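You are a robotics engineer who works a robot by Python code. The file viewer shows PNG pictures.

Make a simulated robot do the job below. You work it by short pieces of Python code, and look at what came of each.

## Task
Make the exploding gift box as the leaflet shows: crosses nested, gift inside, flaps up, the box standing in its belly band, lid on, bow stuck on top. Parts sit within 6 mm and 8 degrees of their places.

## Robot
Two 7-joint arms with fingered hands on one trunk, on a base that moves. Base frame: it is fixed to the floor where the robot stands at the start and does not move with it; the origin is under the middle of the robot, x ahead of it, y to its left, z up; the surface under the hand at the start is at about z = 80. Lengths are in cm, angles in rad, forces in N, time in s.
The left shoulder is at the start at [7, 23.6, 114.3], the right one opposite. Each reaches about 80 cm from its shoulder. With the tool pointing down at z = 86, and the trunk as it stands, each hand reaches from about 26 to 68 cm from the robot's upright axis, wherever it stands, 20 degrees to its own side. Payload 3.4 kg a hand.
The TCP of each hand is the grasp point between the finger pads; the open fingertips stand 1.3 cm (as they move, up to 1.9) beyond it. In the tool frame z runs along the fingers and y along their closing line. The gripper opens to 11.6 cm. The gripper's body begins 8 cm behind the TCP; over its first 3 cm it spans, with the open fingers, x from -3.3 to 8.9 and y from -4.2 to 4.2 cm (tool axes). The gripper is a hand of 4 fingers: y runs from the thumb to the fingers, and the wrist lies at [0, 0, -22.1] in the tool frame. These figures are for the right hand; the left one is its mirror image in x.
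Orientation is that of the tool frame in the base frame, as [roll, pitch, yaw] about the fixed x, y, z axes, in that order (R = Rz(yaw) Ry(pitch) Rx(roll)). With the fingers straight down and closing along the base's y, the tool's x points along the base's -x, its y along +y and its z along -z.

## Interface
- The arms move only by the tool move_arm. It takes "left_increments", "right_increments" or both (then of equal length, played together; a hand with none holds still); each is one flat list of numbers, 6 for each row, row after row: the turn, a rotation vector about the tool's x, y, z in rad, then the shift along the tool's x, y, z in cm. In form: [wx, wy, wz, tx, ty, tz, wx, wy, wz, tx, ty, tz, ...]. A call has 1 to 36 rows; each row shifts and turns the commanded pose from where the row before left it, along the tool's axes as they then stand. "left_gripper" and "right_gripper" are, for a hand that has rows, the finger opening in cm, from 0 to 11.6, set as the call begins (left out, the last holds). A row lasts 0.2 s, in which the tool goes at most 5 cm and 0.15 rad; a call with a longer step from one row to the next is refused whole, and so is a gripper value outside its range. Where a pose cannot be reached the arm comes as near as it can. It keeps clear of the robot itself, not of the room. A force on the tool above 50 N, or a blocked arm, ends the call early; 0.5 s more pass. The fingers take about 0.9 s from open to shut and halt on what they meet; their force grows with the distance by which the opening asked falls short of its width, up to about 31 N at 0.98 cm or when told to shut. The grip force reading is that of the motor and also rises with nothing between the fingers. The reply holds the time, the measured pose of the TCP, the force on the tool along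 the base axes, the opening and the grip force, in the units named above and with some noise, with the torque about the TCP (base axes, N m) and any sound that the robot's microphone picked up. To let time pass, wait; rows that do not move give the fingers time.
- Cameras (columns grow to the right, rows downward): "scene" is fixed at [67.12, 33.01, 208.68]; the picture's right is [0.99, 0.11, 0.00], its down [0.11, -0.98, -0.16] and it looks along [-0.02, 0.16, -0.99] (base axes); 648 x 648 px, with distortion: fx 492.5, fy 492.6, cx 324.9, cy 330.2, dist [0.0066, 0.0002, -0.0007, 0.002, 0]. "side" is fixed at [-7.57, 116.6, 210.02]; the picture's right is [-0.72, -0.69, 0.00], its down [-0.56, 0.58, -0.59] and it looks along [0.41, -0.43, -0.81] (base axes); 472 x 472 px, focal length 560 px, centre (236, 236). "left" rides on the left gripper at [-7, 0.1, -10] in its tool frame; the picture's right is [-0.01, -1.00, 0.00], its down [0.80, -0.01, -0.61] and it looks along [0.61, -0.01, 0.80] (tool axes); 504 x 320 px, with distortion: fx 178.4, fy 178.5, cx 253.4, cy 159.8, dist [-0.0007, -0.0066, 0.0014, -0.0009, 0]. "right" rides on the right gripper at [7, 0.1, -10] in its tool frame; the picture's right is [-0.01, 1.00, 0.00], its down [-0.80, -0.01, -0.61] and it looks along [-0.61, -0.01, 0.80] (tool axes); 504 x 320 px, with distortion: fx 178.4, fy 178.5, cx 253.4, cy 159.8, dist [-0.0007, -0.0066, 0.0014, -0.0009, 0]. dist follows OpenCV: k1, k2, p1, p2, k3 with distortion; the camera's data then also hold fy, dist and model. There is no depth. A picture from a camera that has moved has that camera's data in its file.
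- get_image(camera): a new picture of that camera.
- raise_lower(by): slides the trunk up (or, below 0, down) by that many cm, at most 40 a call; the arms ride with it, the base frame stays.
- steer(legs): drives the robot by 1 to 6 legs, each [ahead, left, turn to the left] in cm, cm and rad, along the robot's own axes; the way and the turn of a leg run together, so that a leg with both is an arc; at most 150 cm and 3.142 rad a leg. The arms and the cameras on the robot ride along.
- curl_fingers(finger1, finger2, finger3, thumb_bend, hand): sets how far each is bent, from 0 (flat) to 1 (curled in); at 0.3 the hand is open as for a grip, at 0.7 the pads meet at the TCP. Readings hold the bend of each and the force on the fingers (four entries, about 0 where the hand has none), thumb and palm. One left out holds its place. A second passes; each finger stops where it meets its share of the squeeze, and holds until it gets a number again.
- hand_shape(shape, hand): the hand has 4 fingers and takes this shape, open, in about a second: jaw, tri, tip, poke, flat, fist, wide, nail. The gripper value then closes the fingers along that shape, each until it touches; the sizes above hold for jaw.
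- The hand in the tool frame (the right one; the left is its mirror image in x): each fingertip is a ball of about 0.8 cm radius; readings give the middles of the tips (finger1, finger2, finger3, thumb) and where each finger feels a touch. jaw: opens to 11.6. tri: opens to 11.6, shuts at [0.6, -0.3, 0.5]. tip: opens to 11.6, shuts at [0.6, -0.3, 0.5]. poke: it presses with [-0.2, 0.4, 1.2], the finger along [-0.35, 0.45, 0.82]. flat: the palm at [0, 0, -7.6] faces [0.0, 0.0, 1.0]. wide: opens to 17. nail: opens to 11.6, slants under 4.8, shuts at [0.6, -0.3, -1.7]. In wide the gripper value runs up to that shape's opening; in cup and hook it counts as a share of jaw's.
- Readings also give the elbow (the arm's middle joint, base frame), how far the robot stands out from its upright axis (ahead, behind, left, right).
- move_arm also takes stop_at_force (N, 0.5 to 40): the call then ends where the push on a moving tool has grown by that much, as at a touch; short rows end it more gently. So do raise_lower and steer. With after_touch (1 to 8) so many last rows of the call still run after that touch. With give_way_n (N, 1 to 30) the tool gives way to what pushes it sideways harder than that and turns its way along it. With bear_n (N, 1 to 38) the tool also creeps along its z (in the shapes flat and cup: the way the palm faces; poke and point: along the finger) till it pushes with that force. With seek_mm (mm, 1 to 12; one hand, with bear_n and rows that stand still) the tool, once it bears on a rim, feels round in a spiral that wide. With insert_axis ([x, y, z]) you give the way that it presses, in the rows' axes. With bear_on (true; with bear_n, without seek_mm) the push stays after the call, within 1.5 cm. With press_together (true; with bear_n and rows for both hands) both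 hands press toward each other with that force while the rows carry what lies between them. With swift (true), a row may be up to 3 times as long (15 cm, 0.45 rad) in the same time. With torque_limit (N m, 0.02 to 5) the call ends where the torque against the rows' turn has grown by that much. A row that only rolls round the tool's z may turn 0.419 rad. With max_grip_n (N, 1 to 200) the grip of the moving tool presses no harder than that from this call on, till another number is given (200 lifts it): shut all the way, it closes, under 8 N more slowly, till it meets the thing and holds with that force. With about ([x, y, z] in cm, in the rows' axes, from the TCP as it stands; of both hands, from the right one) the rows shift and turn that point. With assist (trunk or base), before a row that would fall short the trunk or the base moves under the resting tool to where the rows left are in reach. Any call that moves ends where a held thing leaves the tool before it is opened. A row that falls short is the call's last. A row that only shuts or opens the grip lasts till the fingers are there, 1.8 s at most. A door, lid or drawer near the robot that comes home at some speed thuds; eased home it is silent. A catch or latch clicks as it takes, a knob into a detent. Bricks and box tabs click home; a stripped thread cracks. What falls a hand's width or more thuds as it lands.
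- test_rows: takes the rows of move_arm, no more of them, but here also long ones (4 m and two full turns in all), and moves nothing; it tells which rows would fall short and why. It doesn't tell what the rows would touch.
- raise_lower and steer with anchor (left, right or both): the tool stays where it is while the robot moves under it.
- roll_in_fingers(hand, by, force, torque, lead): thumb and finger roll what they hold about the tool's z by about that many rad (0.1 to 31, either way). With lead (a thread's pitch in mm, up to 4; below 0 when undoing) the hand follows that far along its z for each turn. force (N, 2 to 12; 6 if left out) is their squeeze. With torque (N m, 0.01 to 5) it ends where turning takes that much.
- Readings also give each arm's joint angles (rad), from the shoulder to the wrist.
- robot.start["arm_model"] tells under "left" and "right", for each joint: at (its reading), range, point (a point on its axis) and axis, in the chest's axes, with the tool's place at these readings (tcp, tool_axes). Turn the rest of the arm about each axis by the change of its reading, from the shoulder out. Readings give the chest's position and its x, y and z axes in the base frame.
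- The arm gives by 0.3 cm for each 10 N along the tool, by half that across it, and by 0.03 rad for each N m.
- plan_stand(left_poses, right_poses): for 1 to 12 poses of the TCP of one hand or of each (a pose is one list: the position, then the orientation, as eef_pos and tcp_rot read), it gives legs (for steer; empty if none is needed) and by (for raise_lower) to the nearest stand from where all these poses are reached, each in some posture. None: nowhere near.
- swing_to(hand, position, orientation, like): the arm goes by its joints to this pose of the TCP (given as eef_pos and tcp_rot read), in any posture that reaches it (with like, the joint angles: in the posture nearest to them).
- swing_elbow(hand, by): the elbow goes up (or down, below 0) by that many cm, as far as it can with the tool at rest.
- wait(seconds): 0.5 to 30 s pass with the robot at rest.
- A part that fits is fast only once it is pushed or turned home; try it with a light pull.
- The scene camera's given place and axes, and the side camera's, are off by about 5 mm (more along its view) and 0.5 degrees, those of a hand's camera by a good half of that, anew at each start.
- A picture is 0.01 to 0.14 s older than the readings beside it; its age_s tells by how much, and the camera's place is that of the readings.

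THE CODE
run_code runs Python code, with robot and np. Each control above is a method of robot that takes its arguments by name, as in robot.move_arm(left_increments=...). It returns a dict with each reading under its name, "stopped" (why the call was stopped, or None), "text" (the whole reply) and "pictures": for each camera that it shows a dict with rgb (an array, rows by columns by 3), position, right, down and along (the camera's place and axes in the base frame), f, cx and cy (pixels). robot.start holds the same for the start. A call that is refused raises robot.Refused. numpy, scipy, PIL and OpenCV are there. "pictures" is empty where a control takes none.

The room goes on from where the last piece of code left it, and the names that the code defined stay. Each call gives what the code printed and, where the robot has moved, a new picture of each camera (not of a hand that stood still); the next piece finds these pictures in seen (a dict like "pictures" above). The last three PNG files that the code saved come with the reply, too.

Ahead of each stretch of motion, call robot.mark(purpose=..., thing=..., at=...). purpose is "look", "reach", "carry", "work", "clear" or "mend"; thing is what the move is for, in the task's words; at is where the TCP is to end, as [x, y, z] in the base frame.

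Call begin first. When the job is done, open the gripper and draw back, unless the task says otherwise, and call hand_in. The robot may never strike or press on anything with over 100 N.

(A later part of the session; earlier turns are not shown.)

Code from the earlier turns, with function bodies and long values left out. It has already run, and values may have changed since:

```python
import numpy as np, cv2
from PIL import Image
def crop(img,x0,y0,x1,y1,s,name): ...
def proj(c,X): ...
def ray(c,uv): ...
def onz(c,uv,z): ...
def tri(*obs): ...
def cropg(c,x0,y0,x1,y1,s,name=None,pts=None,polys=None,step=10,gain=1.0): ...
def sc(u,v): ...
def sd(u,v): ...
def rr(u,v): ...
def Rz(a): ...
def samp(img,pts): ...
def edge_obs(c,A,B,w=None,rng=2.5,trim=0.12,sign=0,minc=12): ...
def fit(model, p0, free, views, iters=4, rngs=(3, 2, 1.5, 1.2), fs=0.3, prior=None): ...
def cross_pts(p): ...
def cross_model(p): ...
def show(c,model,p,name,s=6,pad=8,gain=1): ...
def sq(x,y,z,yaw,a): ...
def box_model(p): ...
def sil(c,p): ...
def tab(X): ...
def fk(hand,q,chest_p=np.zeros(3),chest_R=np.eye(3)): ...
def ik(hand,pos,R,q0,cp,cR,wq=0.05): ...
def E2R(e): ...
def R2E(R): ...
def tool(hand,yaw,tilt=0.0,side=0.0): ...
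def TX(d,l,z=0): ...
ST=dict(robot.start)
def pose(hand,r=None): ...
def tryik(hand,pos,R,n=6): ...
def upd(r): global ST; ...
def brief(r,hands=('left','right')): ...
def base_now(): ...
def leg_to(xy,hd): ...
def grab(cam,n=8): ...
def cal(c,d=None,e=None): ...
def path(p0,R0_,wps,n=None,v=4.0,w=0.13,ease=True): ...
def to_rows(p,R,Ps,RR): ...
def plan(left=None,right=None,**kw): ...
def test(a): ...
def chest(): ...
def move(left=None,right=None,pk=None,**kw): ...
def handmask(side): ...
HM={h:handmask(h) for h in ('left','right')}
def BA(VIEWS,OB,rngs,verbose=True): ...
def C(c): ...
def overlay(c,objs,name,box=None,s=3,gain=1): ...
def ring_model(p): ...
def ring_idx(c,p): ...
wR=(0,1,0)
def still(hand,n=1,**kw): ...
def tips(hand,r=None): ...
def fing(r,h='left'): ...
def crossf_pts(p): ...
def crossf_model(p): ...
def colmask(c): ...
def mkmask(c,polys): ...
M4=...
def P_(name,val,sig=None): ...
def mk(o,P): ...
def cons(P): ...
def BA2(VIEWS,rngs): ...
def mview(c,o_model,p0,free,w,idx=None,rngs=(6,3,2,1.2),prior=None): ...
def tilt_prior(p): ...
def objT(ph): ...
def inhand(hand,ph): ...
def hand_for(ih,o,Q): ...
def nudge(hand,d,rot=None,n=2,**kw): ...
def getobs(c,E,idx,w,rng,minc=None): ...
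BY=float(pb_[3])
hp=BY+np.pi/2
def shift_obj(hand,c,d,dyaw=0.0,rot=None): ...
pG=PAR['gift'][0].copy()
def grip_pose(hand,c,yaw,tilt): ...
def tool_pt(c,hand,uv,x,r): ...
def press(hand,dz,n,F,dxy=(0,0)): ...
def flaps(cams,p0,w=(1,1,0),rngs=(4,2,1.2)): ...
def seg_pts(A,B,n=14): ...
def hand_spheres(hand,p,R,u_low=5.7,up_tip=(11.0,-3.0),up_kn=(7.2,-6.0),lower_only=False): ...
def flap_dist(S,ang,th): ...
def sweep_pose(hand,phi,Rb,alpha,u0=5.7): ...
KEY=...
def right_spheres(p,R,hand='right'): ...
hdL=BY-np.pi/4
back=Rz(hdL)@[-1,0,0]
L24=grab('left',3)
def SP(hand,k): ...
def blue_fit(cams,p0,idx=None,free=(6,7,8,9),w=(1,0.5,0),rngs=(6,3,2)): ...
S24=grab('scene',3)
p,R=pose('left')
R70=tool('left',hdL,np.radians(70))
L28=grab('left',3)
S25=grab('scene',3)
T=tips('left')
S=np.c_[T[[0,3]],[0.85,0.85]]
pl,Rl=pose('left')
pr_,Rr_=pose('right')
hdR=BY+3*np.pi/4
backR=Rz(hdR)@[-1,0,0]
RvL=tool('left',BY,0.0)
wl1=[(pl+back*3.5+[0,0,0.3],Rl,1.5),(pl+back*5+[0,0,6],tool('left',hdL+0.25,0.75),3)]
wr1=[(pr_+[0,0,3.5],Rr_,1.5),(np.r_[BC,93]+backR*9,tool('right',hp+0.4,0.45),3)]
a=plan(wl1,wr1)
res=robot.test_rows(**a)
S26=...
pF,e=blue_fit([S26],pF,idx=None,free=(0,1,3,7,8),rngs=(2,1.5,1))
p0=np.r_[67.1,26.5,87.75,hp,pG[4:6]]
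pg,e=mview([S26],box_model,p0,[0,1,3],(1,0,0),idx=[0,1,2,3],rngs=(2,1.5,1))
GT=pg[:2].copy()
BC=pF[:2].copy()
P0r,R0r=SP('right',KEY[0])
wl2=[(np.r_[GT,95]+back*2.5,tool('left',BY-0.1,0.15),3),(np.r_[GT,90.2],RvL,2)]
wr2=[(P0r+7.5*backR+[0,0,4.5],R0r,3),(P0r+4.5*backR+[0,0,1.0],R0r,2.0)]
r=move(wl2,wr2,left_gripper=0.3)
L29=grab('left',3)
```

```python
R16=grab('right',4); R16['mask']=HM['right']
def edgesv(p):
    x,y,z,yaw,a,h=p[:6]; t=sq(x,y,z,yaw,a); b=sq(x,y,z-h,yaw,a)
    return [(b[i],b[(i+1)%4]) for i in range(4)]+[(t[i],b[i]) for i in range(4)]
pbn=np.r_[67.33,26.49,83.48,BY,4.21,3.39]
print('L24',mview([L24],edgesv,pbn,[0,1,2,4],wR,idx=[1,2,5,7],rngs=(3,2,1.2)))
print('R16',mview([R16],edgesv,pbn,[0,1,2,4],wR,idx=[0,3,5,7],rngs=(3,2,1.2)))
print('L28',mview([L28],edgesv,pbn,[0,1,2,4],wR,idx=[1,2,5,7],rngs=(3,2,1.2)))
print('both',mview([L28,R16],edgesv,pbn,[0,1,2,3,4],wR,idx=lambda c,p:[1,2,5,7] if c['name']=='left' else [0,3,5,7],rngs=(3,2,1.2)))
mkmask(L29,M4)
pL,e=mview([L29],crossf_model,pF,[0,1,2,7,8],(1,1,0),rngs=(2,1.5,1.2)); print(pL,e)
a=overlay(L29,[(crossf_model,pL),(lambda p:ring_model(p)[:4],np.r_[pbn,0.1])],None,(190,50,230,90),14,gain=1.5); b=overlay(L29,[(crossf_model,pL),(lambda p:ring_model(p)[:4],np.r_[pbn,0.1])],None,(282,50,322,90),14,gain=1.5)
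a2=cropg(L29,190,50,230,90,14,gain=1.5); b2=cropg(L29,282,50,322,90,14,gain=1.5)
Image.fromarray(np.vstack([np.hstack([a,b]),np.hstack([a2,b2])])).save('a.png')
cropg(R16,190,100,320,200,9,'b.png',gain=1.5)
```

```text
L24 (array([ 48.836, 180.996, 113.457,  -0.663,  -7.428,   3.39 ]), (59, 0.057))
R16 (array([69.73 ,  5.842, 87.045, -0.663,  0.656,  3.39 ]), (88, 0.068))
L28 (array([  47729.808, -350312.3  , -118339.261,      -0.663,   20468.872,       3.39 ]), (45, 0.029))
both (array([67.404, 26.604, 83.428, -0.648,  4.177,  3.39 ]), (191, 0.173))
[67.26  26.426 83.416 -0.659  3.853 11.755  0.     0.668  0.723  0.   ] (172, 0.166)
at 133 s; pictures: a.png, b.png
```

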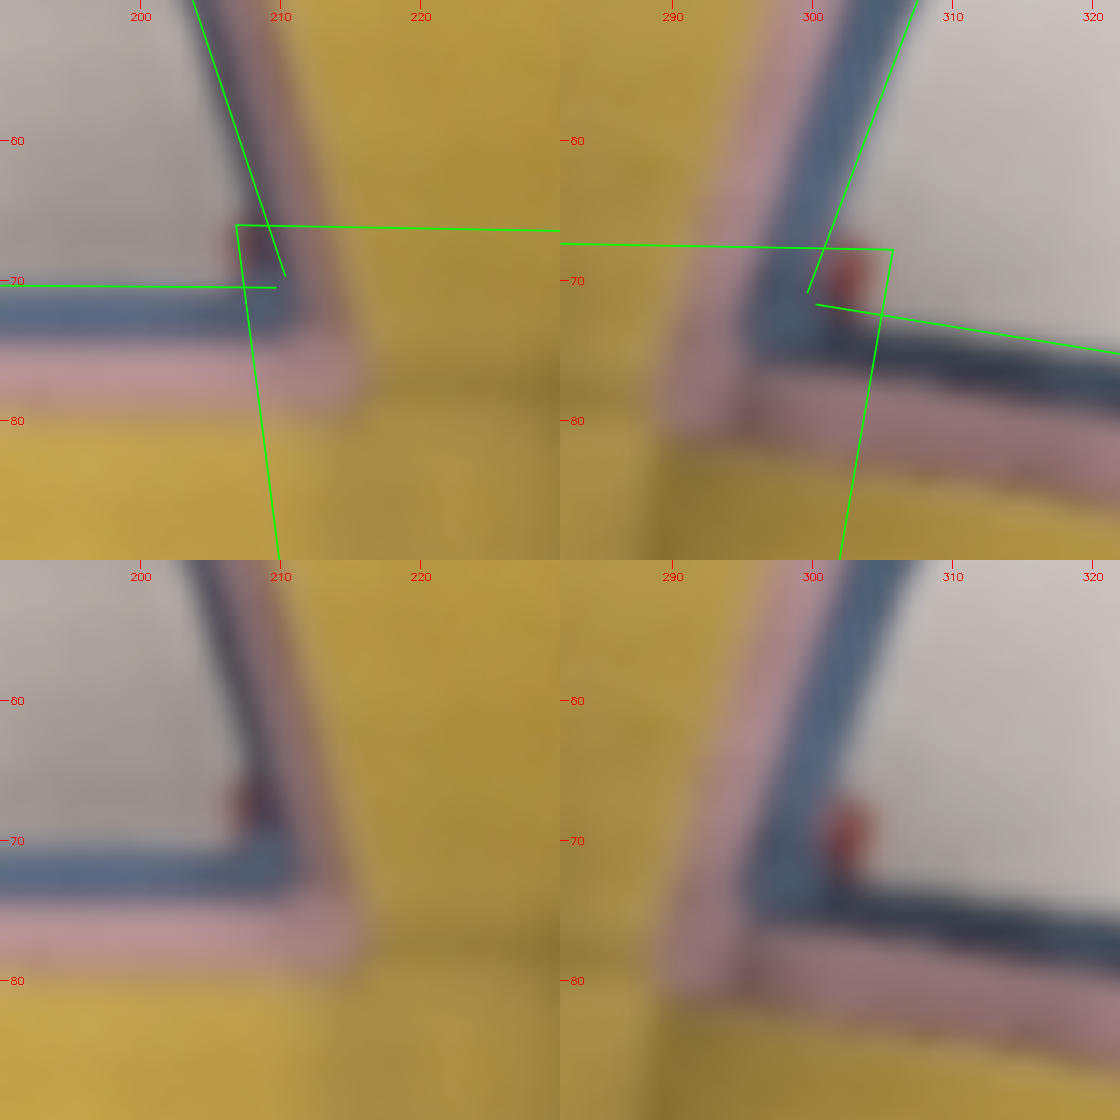

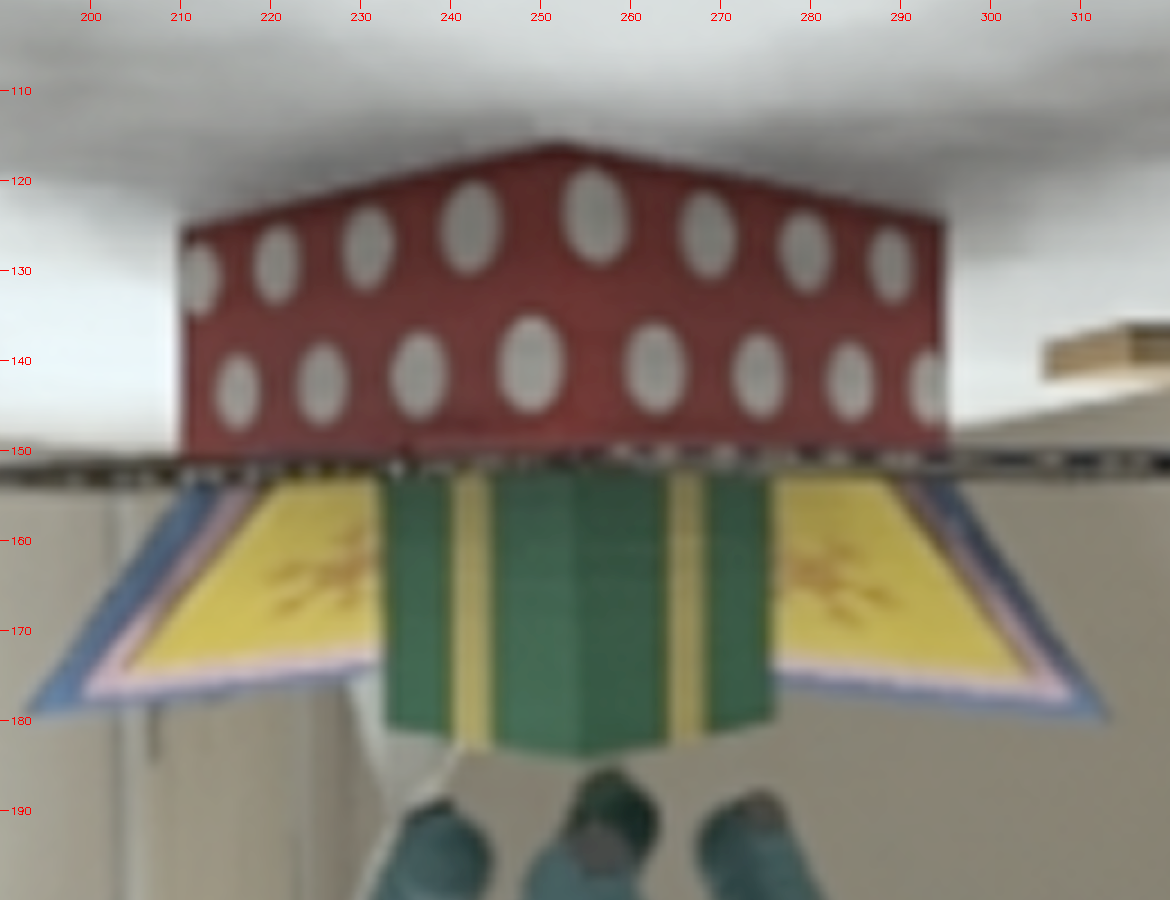

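```python
robot.mark(purpose='work',thing='flaps',at=[float(GT[0]),float(GT[1]),89.1])
r=still('left',1,left_gripper=0.3); fing(r)
p,R=pose('left')
r=nudge('left',[0.03,-0.03,-1.15],n=6,stop_at_force=2.0); fing(r)
r=still('left',4,bear_n=5,bear_on=True); fing(r); print(r.get('left_mean force'))
L30=grab('left',3); cropg(L30,120,40,390,260,4,'a.png',gain=1.3)
SL=right_spheres(*pose('left'),hand='left'); th=0
for k in KEY:
    p,R=SP('right',k); S=hand_spheres('right',p,R,up_tip=(8.8,-0.76),up_kn=(6.0,-5.0))
    print(k,round((np.linalg.norm(S[:,None,:3]-SL[None,:,:3],axis=2)-S[:,None,3]-SL[None,:,3]).min(),2))
wr=[(P0r+2.2*backR+[0,0,0.15],R0r,1.2),(P0r+0.15*backR+[0,0,0.2],R0r,1.2)]+[SP('right',k)+(0.9,) for k in KEY[1:8]]
test(plan(None,wr))
```

```text
t 133.7 stopped None
left [67.09, 26.53, 90.14] [3.139, 0.003, -0.662] F [-0.1, 0.5, -0.6] w 0.28 gf 0.0 q [1.447, -0.145, -1.44, 0.993, -1.752, 1.627, 1.911]
   [0.0, 0.0, 0.0, 0.1, 0.0, 0.0] [[-1.9, 1.0, 0.52], [1.92, 1.0, 0.55], [1.84, -0.95, 0.47], [-1.81, -0.91, 0.46]] None [0.69, 0.69, 0.69, 0.69]
t 135.6 stopped stopped in row 6 (left hand): the force on the tool changed by as much as was asked; the commanded pose now lies on the row's line, as far along as the tool got
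left [67.21, 26.58, 89.15] [3.139, 0.003, -0.662] F [-0.6, 0.6, 0.9] w 0.28 gf 0.0 q [1.431, -0.148, -1.45, 0.981, -1.761, 1.609, 1.904]
   [0.0, 0.1, 0.1, 0.0, 0.0, 0.0] [[-1.9, 1.0, 0.52], [1.89, 0.93, 0.5], [1.85, -0.79, 0.45], [-1.81, -0.91, 0.46]] None [0.69, 0.69, 0.69, 0.69]
t 136.6 stopped None
left [67.16, 26.54, 89.11] [3.139, 0.002, -0.662] F [-0.7, -0.5, 5.5] w 0.31 gf 0.1 q [1.429, -0.15, -1.452, 0.977, -1.761, 1.606, 1.902]
   [2.5, 1.3, 1.4, 0.0, 1.2, 0.0] [[-1.85, 0.86, 0.55], [1.9, 0.95, 0.4], [1.88, -1.0, 0.36], [-1.77, -0.94, 0.46]] [[-1.78, 0.91, 1.43], [2.04, 0.97, 1.42], [2.01, -1.0, 1.44], [-1.7, -0.97, 1.32]] [0.69, 0.69, 0.69, 0.69]
[0.18, 0.15, 4.18]
[-19.     7.05  54.  ] 7.89
[-8.    6.95 57.  ] 7.85
[ 5.    6.85 61.  ] 7.52
[20.   6.7 66. ] 6.77
[35.   6.5 70. ] 5.62
[50.   6.3 73. ] 4.19
[62.   6.2 75. ] 2.78
[72.   6.1 76. ] 1.77
[78.   6.1 76. ] 1.24
18 rows: every row is in reach
right fingertips at the last pose, as now bent (base frame): [[62.0, 23.2, 89.3], [59.0, 22.4, 93.3], [76.4, 24.6, 93.3], [73.3, 24.6, 89.4]]
at 137 s; pictures: scene, left, side, a.png
```

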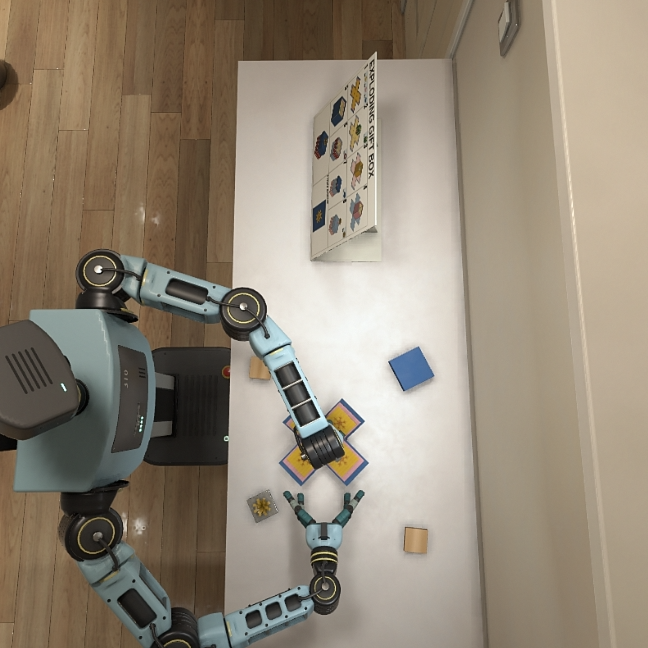

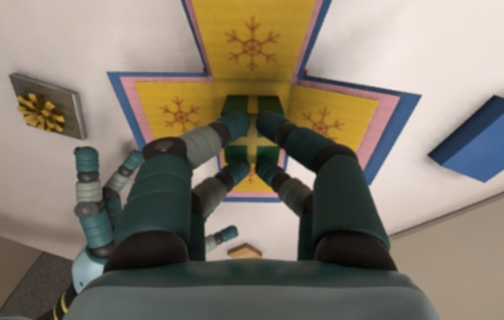

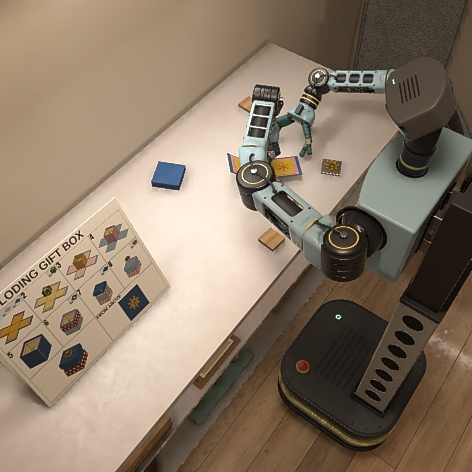

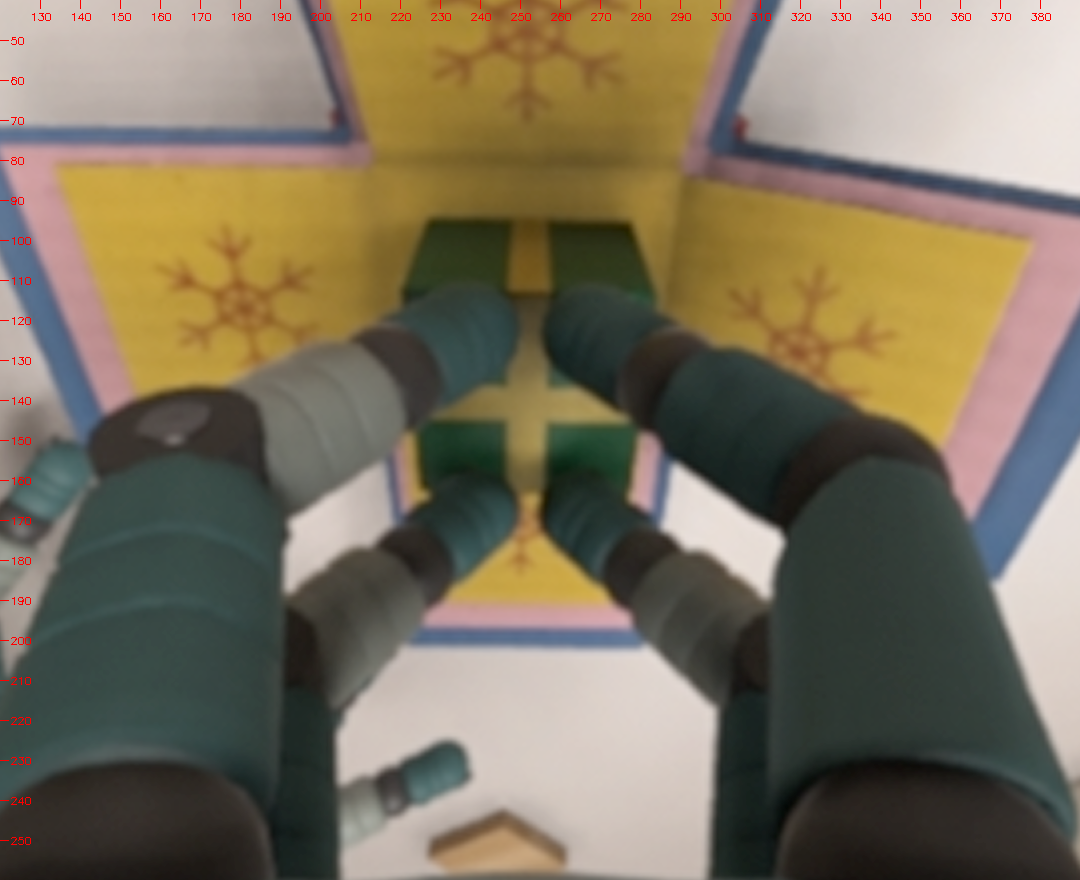

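```python
robot.mark(purpose='work',thing='flaps',at=[float(x) for x in SP('right',KEY[7])[0]])
wr=[(P0r+2.2*backR+[0,0,0.1],R0r,1.2),(P0r+0.15*backR+[0,0,0.15],R0r,1.2)]+[SP('right',k)+(0.8,) for k in KEY[1:6]]
r=move(None,wr,stop_at_force=5.0); fing(r,'right'); brief(r,['left']); fing(r)
L31=grab('left',3); cropg(L31,70,20,440,260,3,'a.png',gain=1.3,step=20)
R17=grab('right',3); cropg(R17,70,0,440,240,3,'b.png',gain=1.4,step=20)
S27=grab('scene',3); cropg(S27,255,380,395,530,6,'c.png')
```

```text
t 142.4 stopped None
right [68.05, 20.77, 90.35] [3.134, 1.274, -1.457] F [0.5, -0.4, 0.0] w 10.22 gf 0.7 q [0.852, 0.981, -1.094, 1.422, -0.599, 1.152, -0.084]
   [0.5, 0.1, 0.1, 0.1, 0.5, 0.0] [[1.89, 5.85, 0.4], [-1.88, 8.85, -0.77], [-1.87, -8.84, -0.75], [1.83, -5.82, 0.53]] [[1.39, 5.46, 0.64], None, None, [1.33, -5.4, 0.76]] [0.35, 0.05, 0.05, 0.35]
t 142.4 stopped None
left [67.15, 26.56, 89.03] [3.136, 0.0, -0.662] F [-0.1, -0.2, 5.3] w 0.27 gf 0.1 q [1.428, -0.147, -1.454, 0.984, -1.763, 1.602, 1.906]
   [0.0, 1.6, 0.0, 0.1, 0.0, 0.0] [[-1.93, 1.06, 0.46], [1.9, 0.91, 0.54], [1.86, -0.85, 0.5], [-1.85, -0.87, 0.51]] [None, [1.76, 0.96, 1.45], None, None] [0.69, 0.69, 0.69, 0.69]
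at 143 s; pictures: scene, right, side, a.png, b.png, c.png
```

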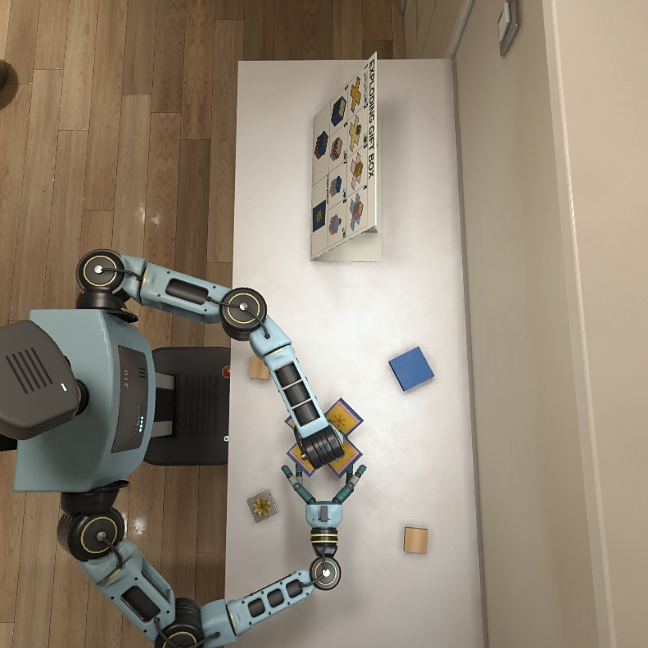

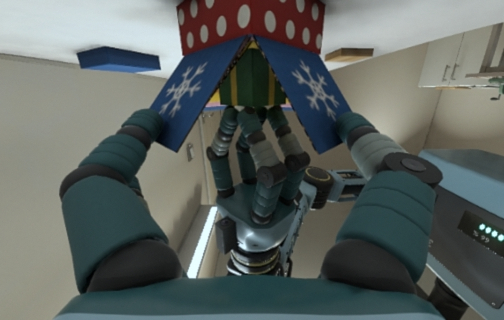

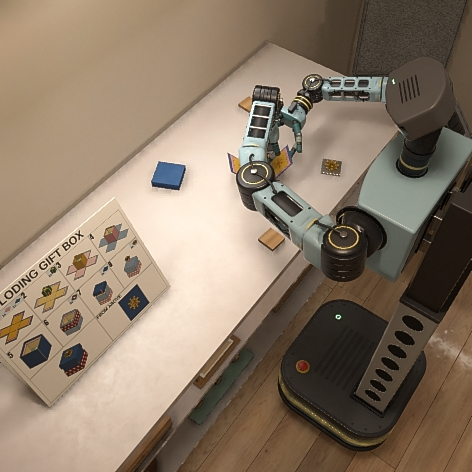

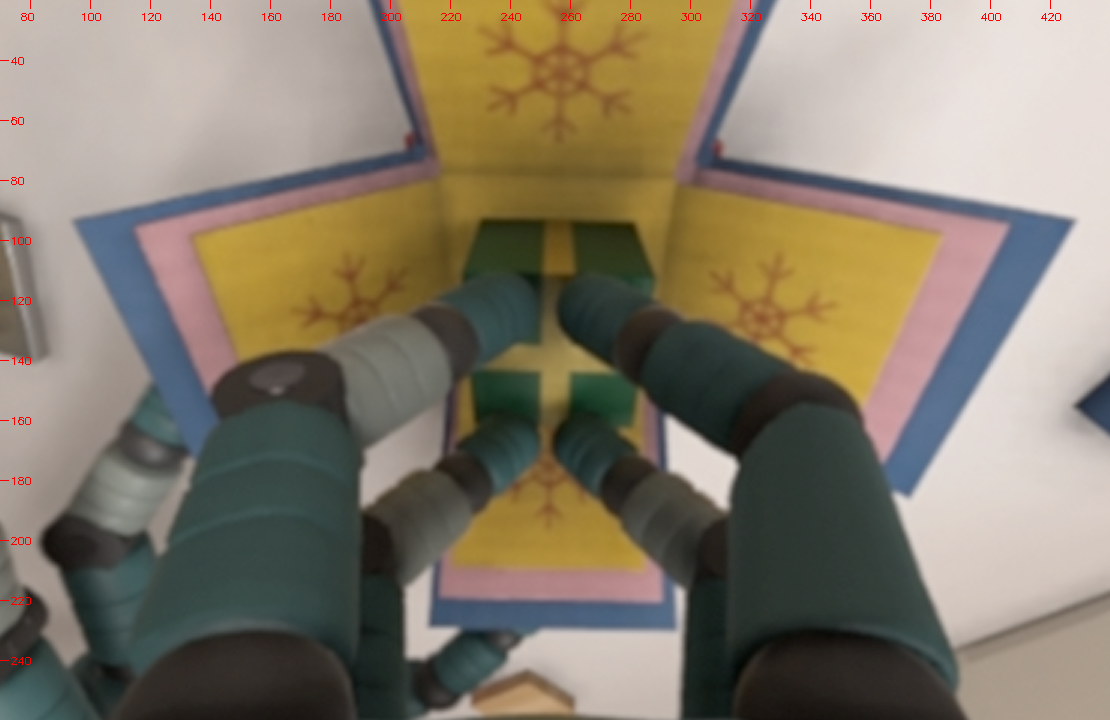

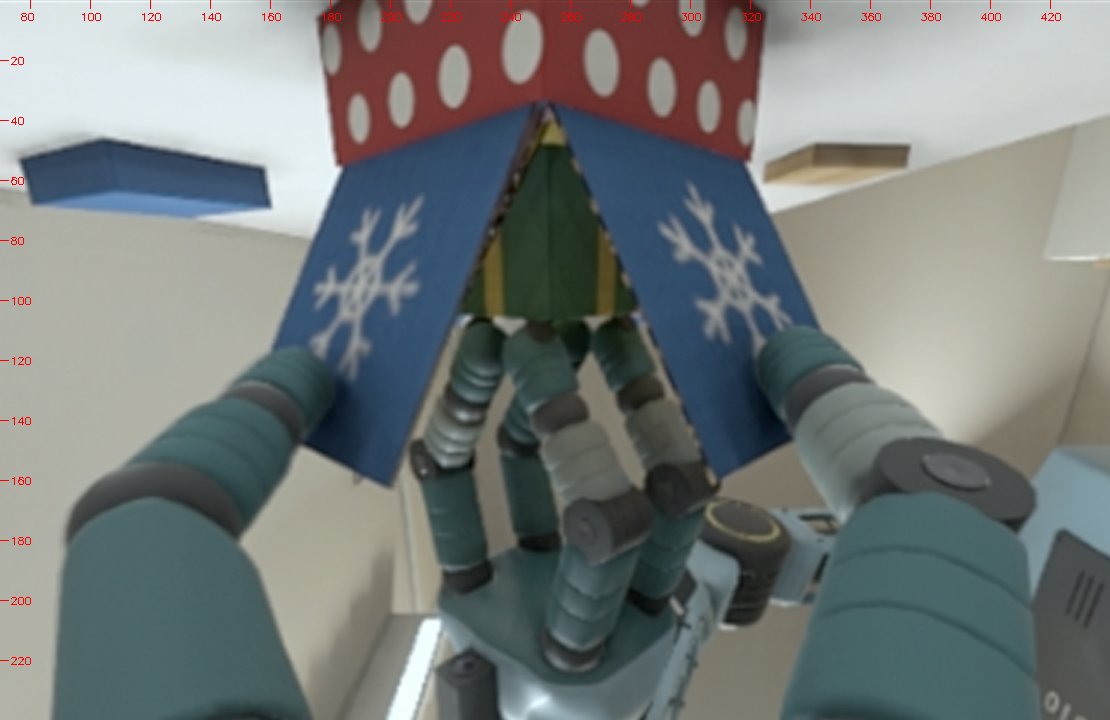

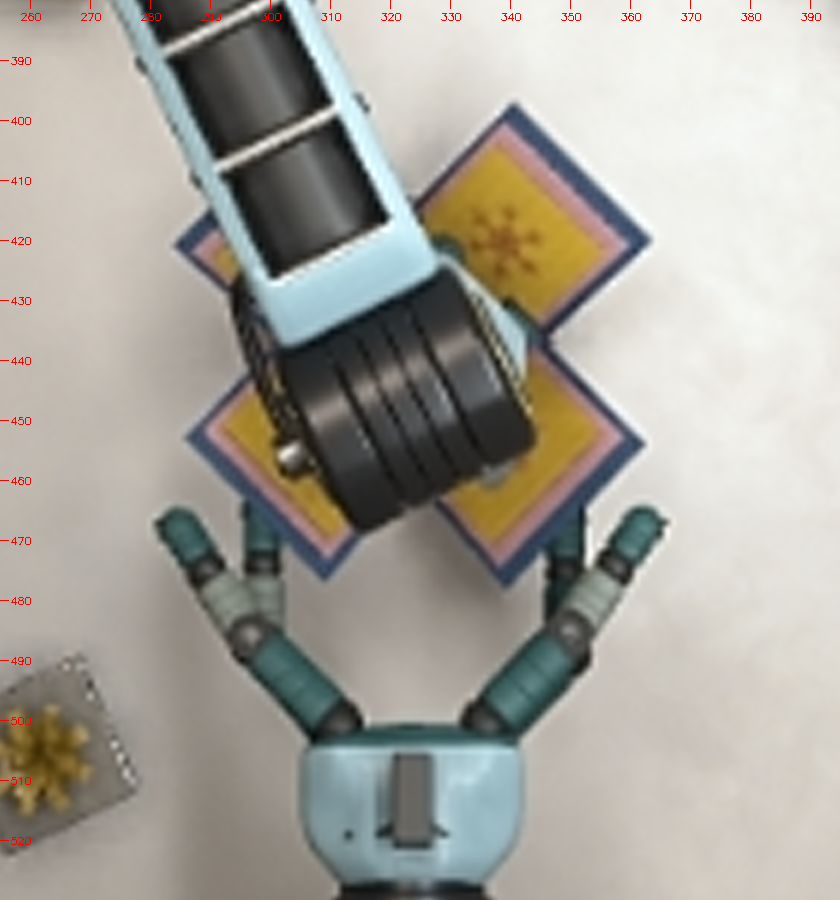

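```python
mkmask(S27,[[[268,380],[315,380],[330,417],[346,436],[346,462],[312,472],[300,462],[290,425]],[[280,462],[302,462],[303,500],[280,500]],[[345,462],[368,462],[360,500],[345,500]]])
p0=pF.copy(); p0[2]=83.45; p0[6:10]=np.radians([56,40,40,56])
pF,e=blue_fit([S27],p0,idx=None,free=(0,1,3,6,7,8,9),rngs=(3,1.5,1)); print(pF,np.degrees(pF[6:10]),e)
overlay(S27,[(crossf_model,pF)],'c.png',(270,385,380,490),8)
BC=pF[:2].copy(); ZH=83.4
wr=[SP('right',k)+(0.8,) for k in KEY[6:8]]
r=move(None,wr,stop_at_force=5.0); fing(r,'right'); brief(r,['left']); fing(r)
L31=grab('left',3); cropg(L31,70,20,440,260,3,'a.png',gain=1.3,step=20)
R17=grab('right',3); cropg(R17,70,0,440,240,3,'b.png',gain=1.4,step=20)
```

```text
[67.334 27.106 83.45  -0.67   3.853 11.755  0.845  0.744  1.026  0.907] [48.389 42.63  58.776 51.948] (113, 0.085)
t 148.0 stopped None
right [67.78, 24.67, 91.19] [-3.118, 1.326, -1.421] F [0.4, -0.4, -0.4] w 10.17 gf 0.1 q [0.845, 0.918, -1.089, 1.456, -0.595, 1.08, -0.07]
   [0.4, 0.1, 0.0, 0.0, 0.3, 0.1] [[1.89, 5.85, 0.4], [-1.88, 8.85, -0.77], [-1.87, -8.84, -0.75], [1.95, -5.79, 0.34]] [[1.54, 5.41, 0.72], None, None, None] [0.35, 0.05, 0.05, 0.38]
t 148.0 stopped None
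left [67.15, 26.57, 88.79] [3.139, 0.006, -0.661] F [-0.5, 1.2, 5.3] w 0.24 gf 0.0 q [1.426, -0.15, -1.457, 0.977, -1.763, 1.602, 1.902]
   [0.0, 0.0, 0.0, 0.0, 4.1, 0.1] [[-1.88, 0.95, 0.4], [1.9, 0.91, 0.54], [1.97, -0.99, 0.5], [-1.85, -0.87, 0.51]] [None, None, None, [-1.7, -1.05, 1.46]] [0.69, 0.69, 0.69, 0.69]
at 149 s; pictures: scene, right, side, c.png, a.png, b.png
```

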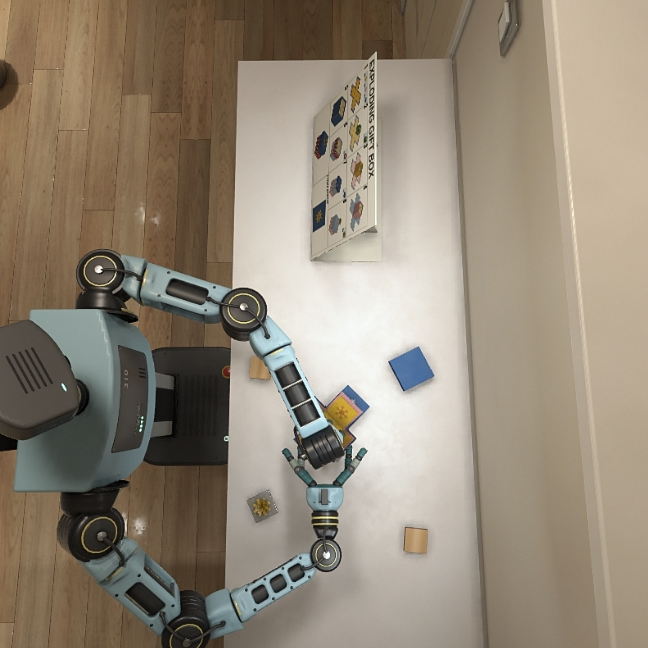

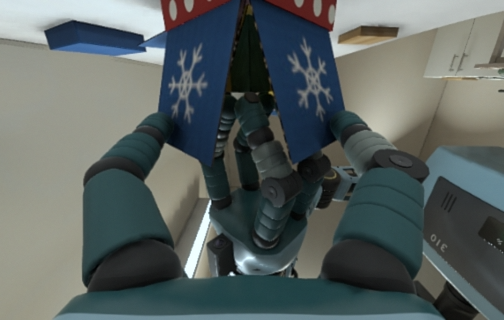

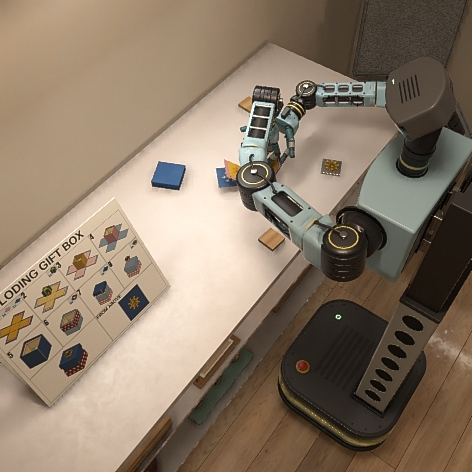

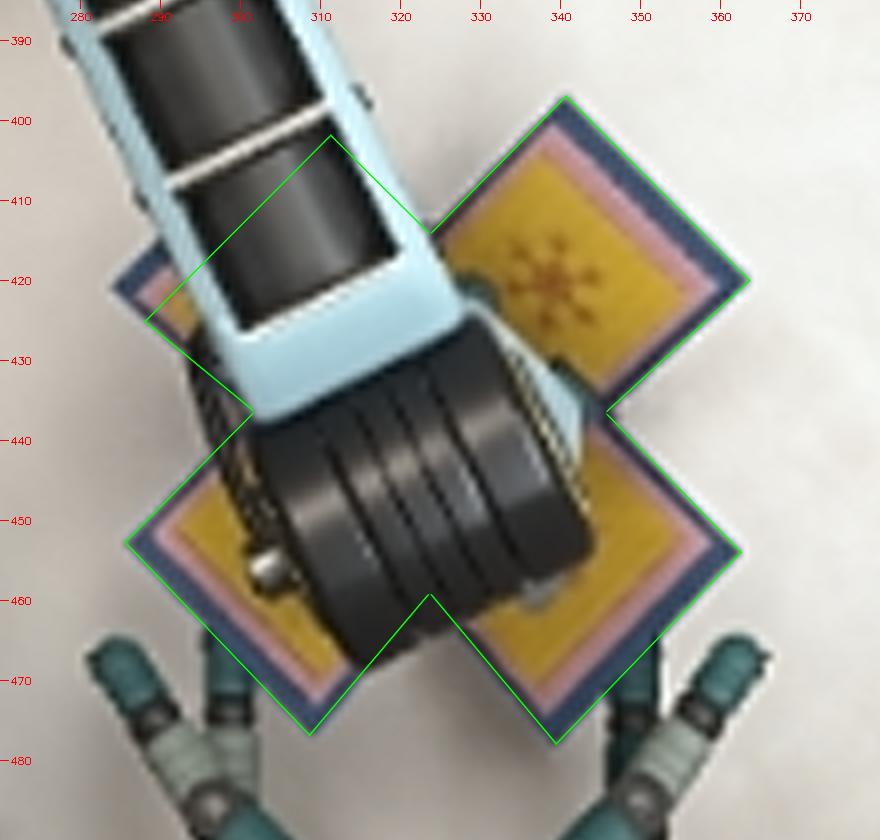

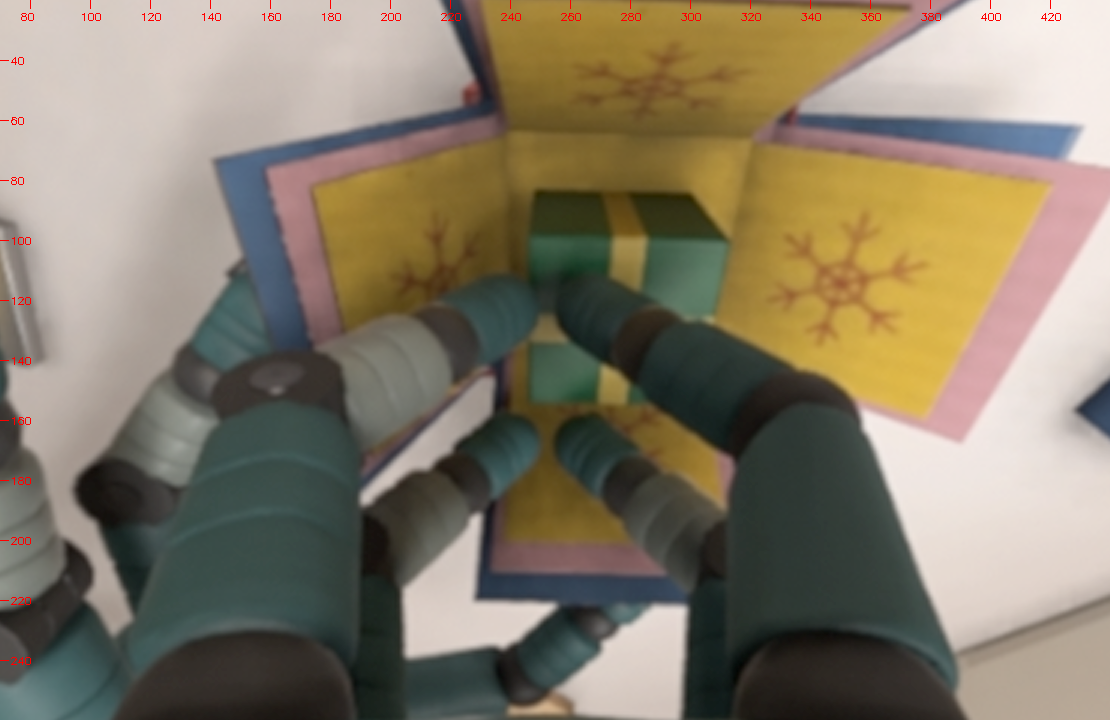

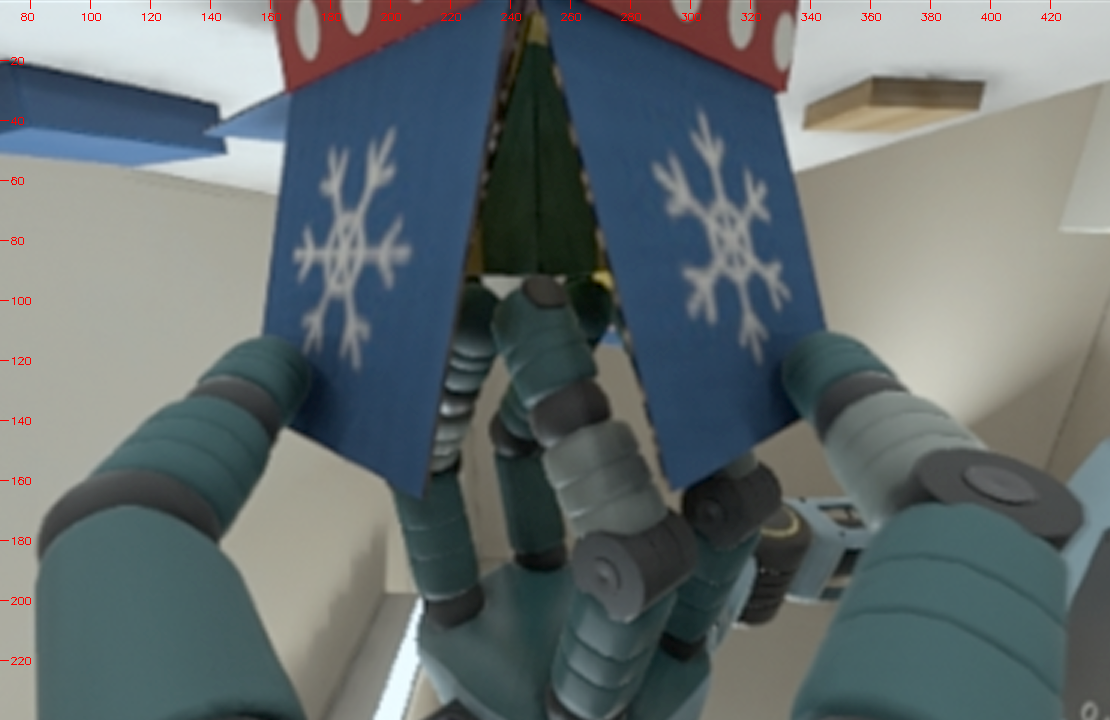

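```python
cs=grab('scene',4); cd=grab('side',4); cl=grab('left',3); cr=grab('right',3)
print(pose('left')); print(pose('right'))
print(proj(cs,np.array([[67.3,26.5,83.5]])),proj(cd,np.array([[67.3,26.5,83.5]])))
```

```text
(array([67.15, 26.57, 88.79]), array([[ 0.789, -0.614, -0.006],
       [-0.614, -0.789,  0.002],
       [-0.006,  0.003, -1.   ]]))
(array([67.78, 24.67, 91.19]), array([[ 0.036, -0.992, -0.121],
       [-0.24 , -0.127,  0.963],
       [-0.97 , -0.006, -0.242]]))
[[322.662 437.562]] [[261.921 171.622]]
at 151 s; pictures: none, as the robot has not moved
```

```python
cropg(cs,262,370,392,500,7,'a.png')
cropg(cd,210,115,320,225,8,'b.png')
o1=cropg(cl,0,0,504,320,2,step=20); o2=cropg(cr,0,0,504,320,2,step=20)
Image.fromarray(np.vstack([o1,o2])).save('c.png')
print(KEY); print(ST.keys())
```

```text
[[-19.     7.05  54.  ]
 [ -8.     6.95  57.  ]
 [  5.     6.85  61.  ]
 [ 20.     6.7   66.  ]
 [ 35.     6.5   70.  ]
 [ 50.     6.3   73.  ]
 [ 62.     6.2   75.  ]
 [ 72.     6.1   76.  ]
 [ 78.     6.1   76.  ]]
dict_keys(['stopped', 'text', 'clock', 'left_eef_pos', 'left_tcp_rot', 'left_force', 'left_torque', 'left_grip_width', 'left_gripper_force', 'left_shape', 'left_bend', 'left_finger forces', 'left_fingertips', 'left_joint angles', 'left_elbow', 'right_eef_pos', 'right_tcp_rot', 'right_force', 'right_torque', 'right_grip_width', 'right_gripper_force', 'right_shape', 'right_bend', 'right_finger forces', 'right_fingertips', 'right_joint angles', 'right_elbow', 'trunk travel left (down, up)', 'robot x, y, heading', 'stands out', 'chest position', 'chest axes', 'pictures', 'arm_model', "right joints allow a turn about the tool's z of", "left joints allow a turn about the tool's z of", 'left_mean force', 'left_touch', 'right_mean force', 'stopped in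 row 8 (left hand)', 'right_touch', 'stopped in row 4 (right hand)', 'stopped in row 8 (right hand)', 'right_still pressing with', 'stopped in row 5 (left hand)', 'stopped in row 3 (left hand)', 'stopped in row 6 (left hand)', 'left_still pressing with'])
at 151 s; pictures: a.png, b.png, c.png
```

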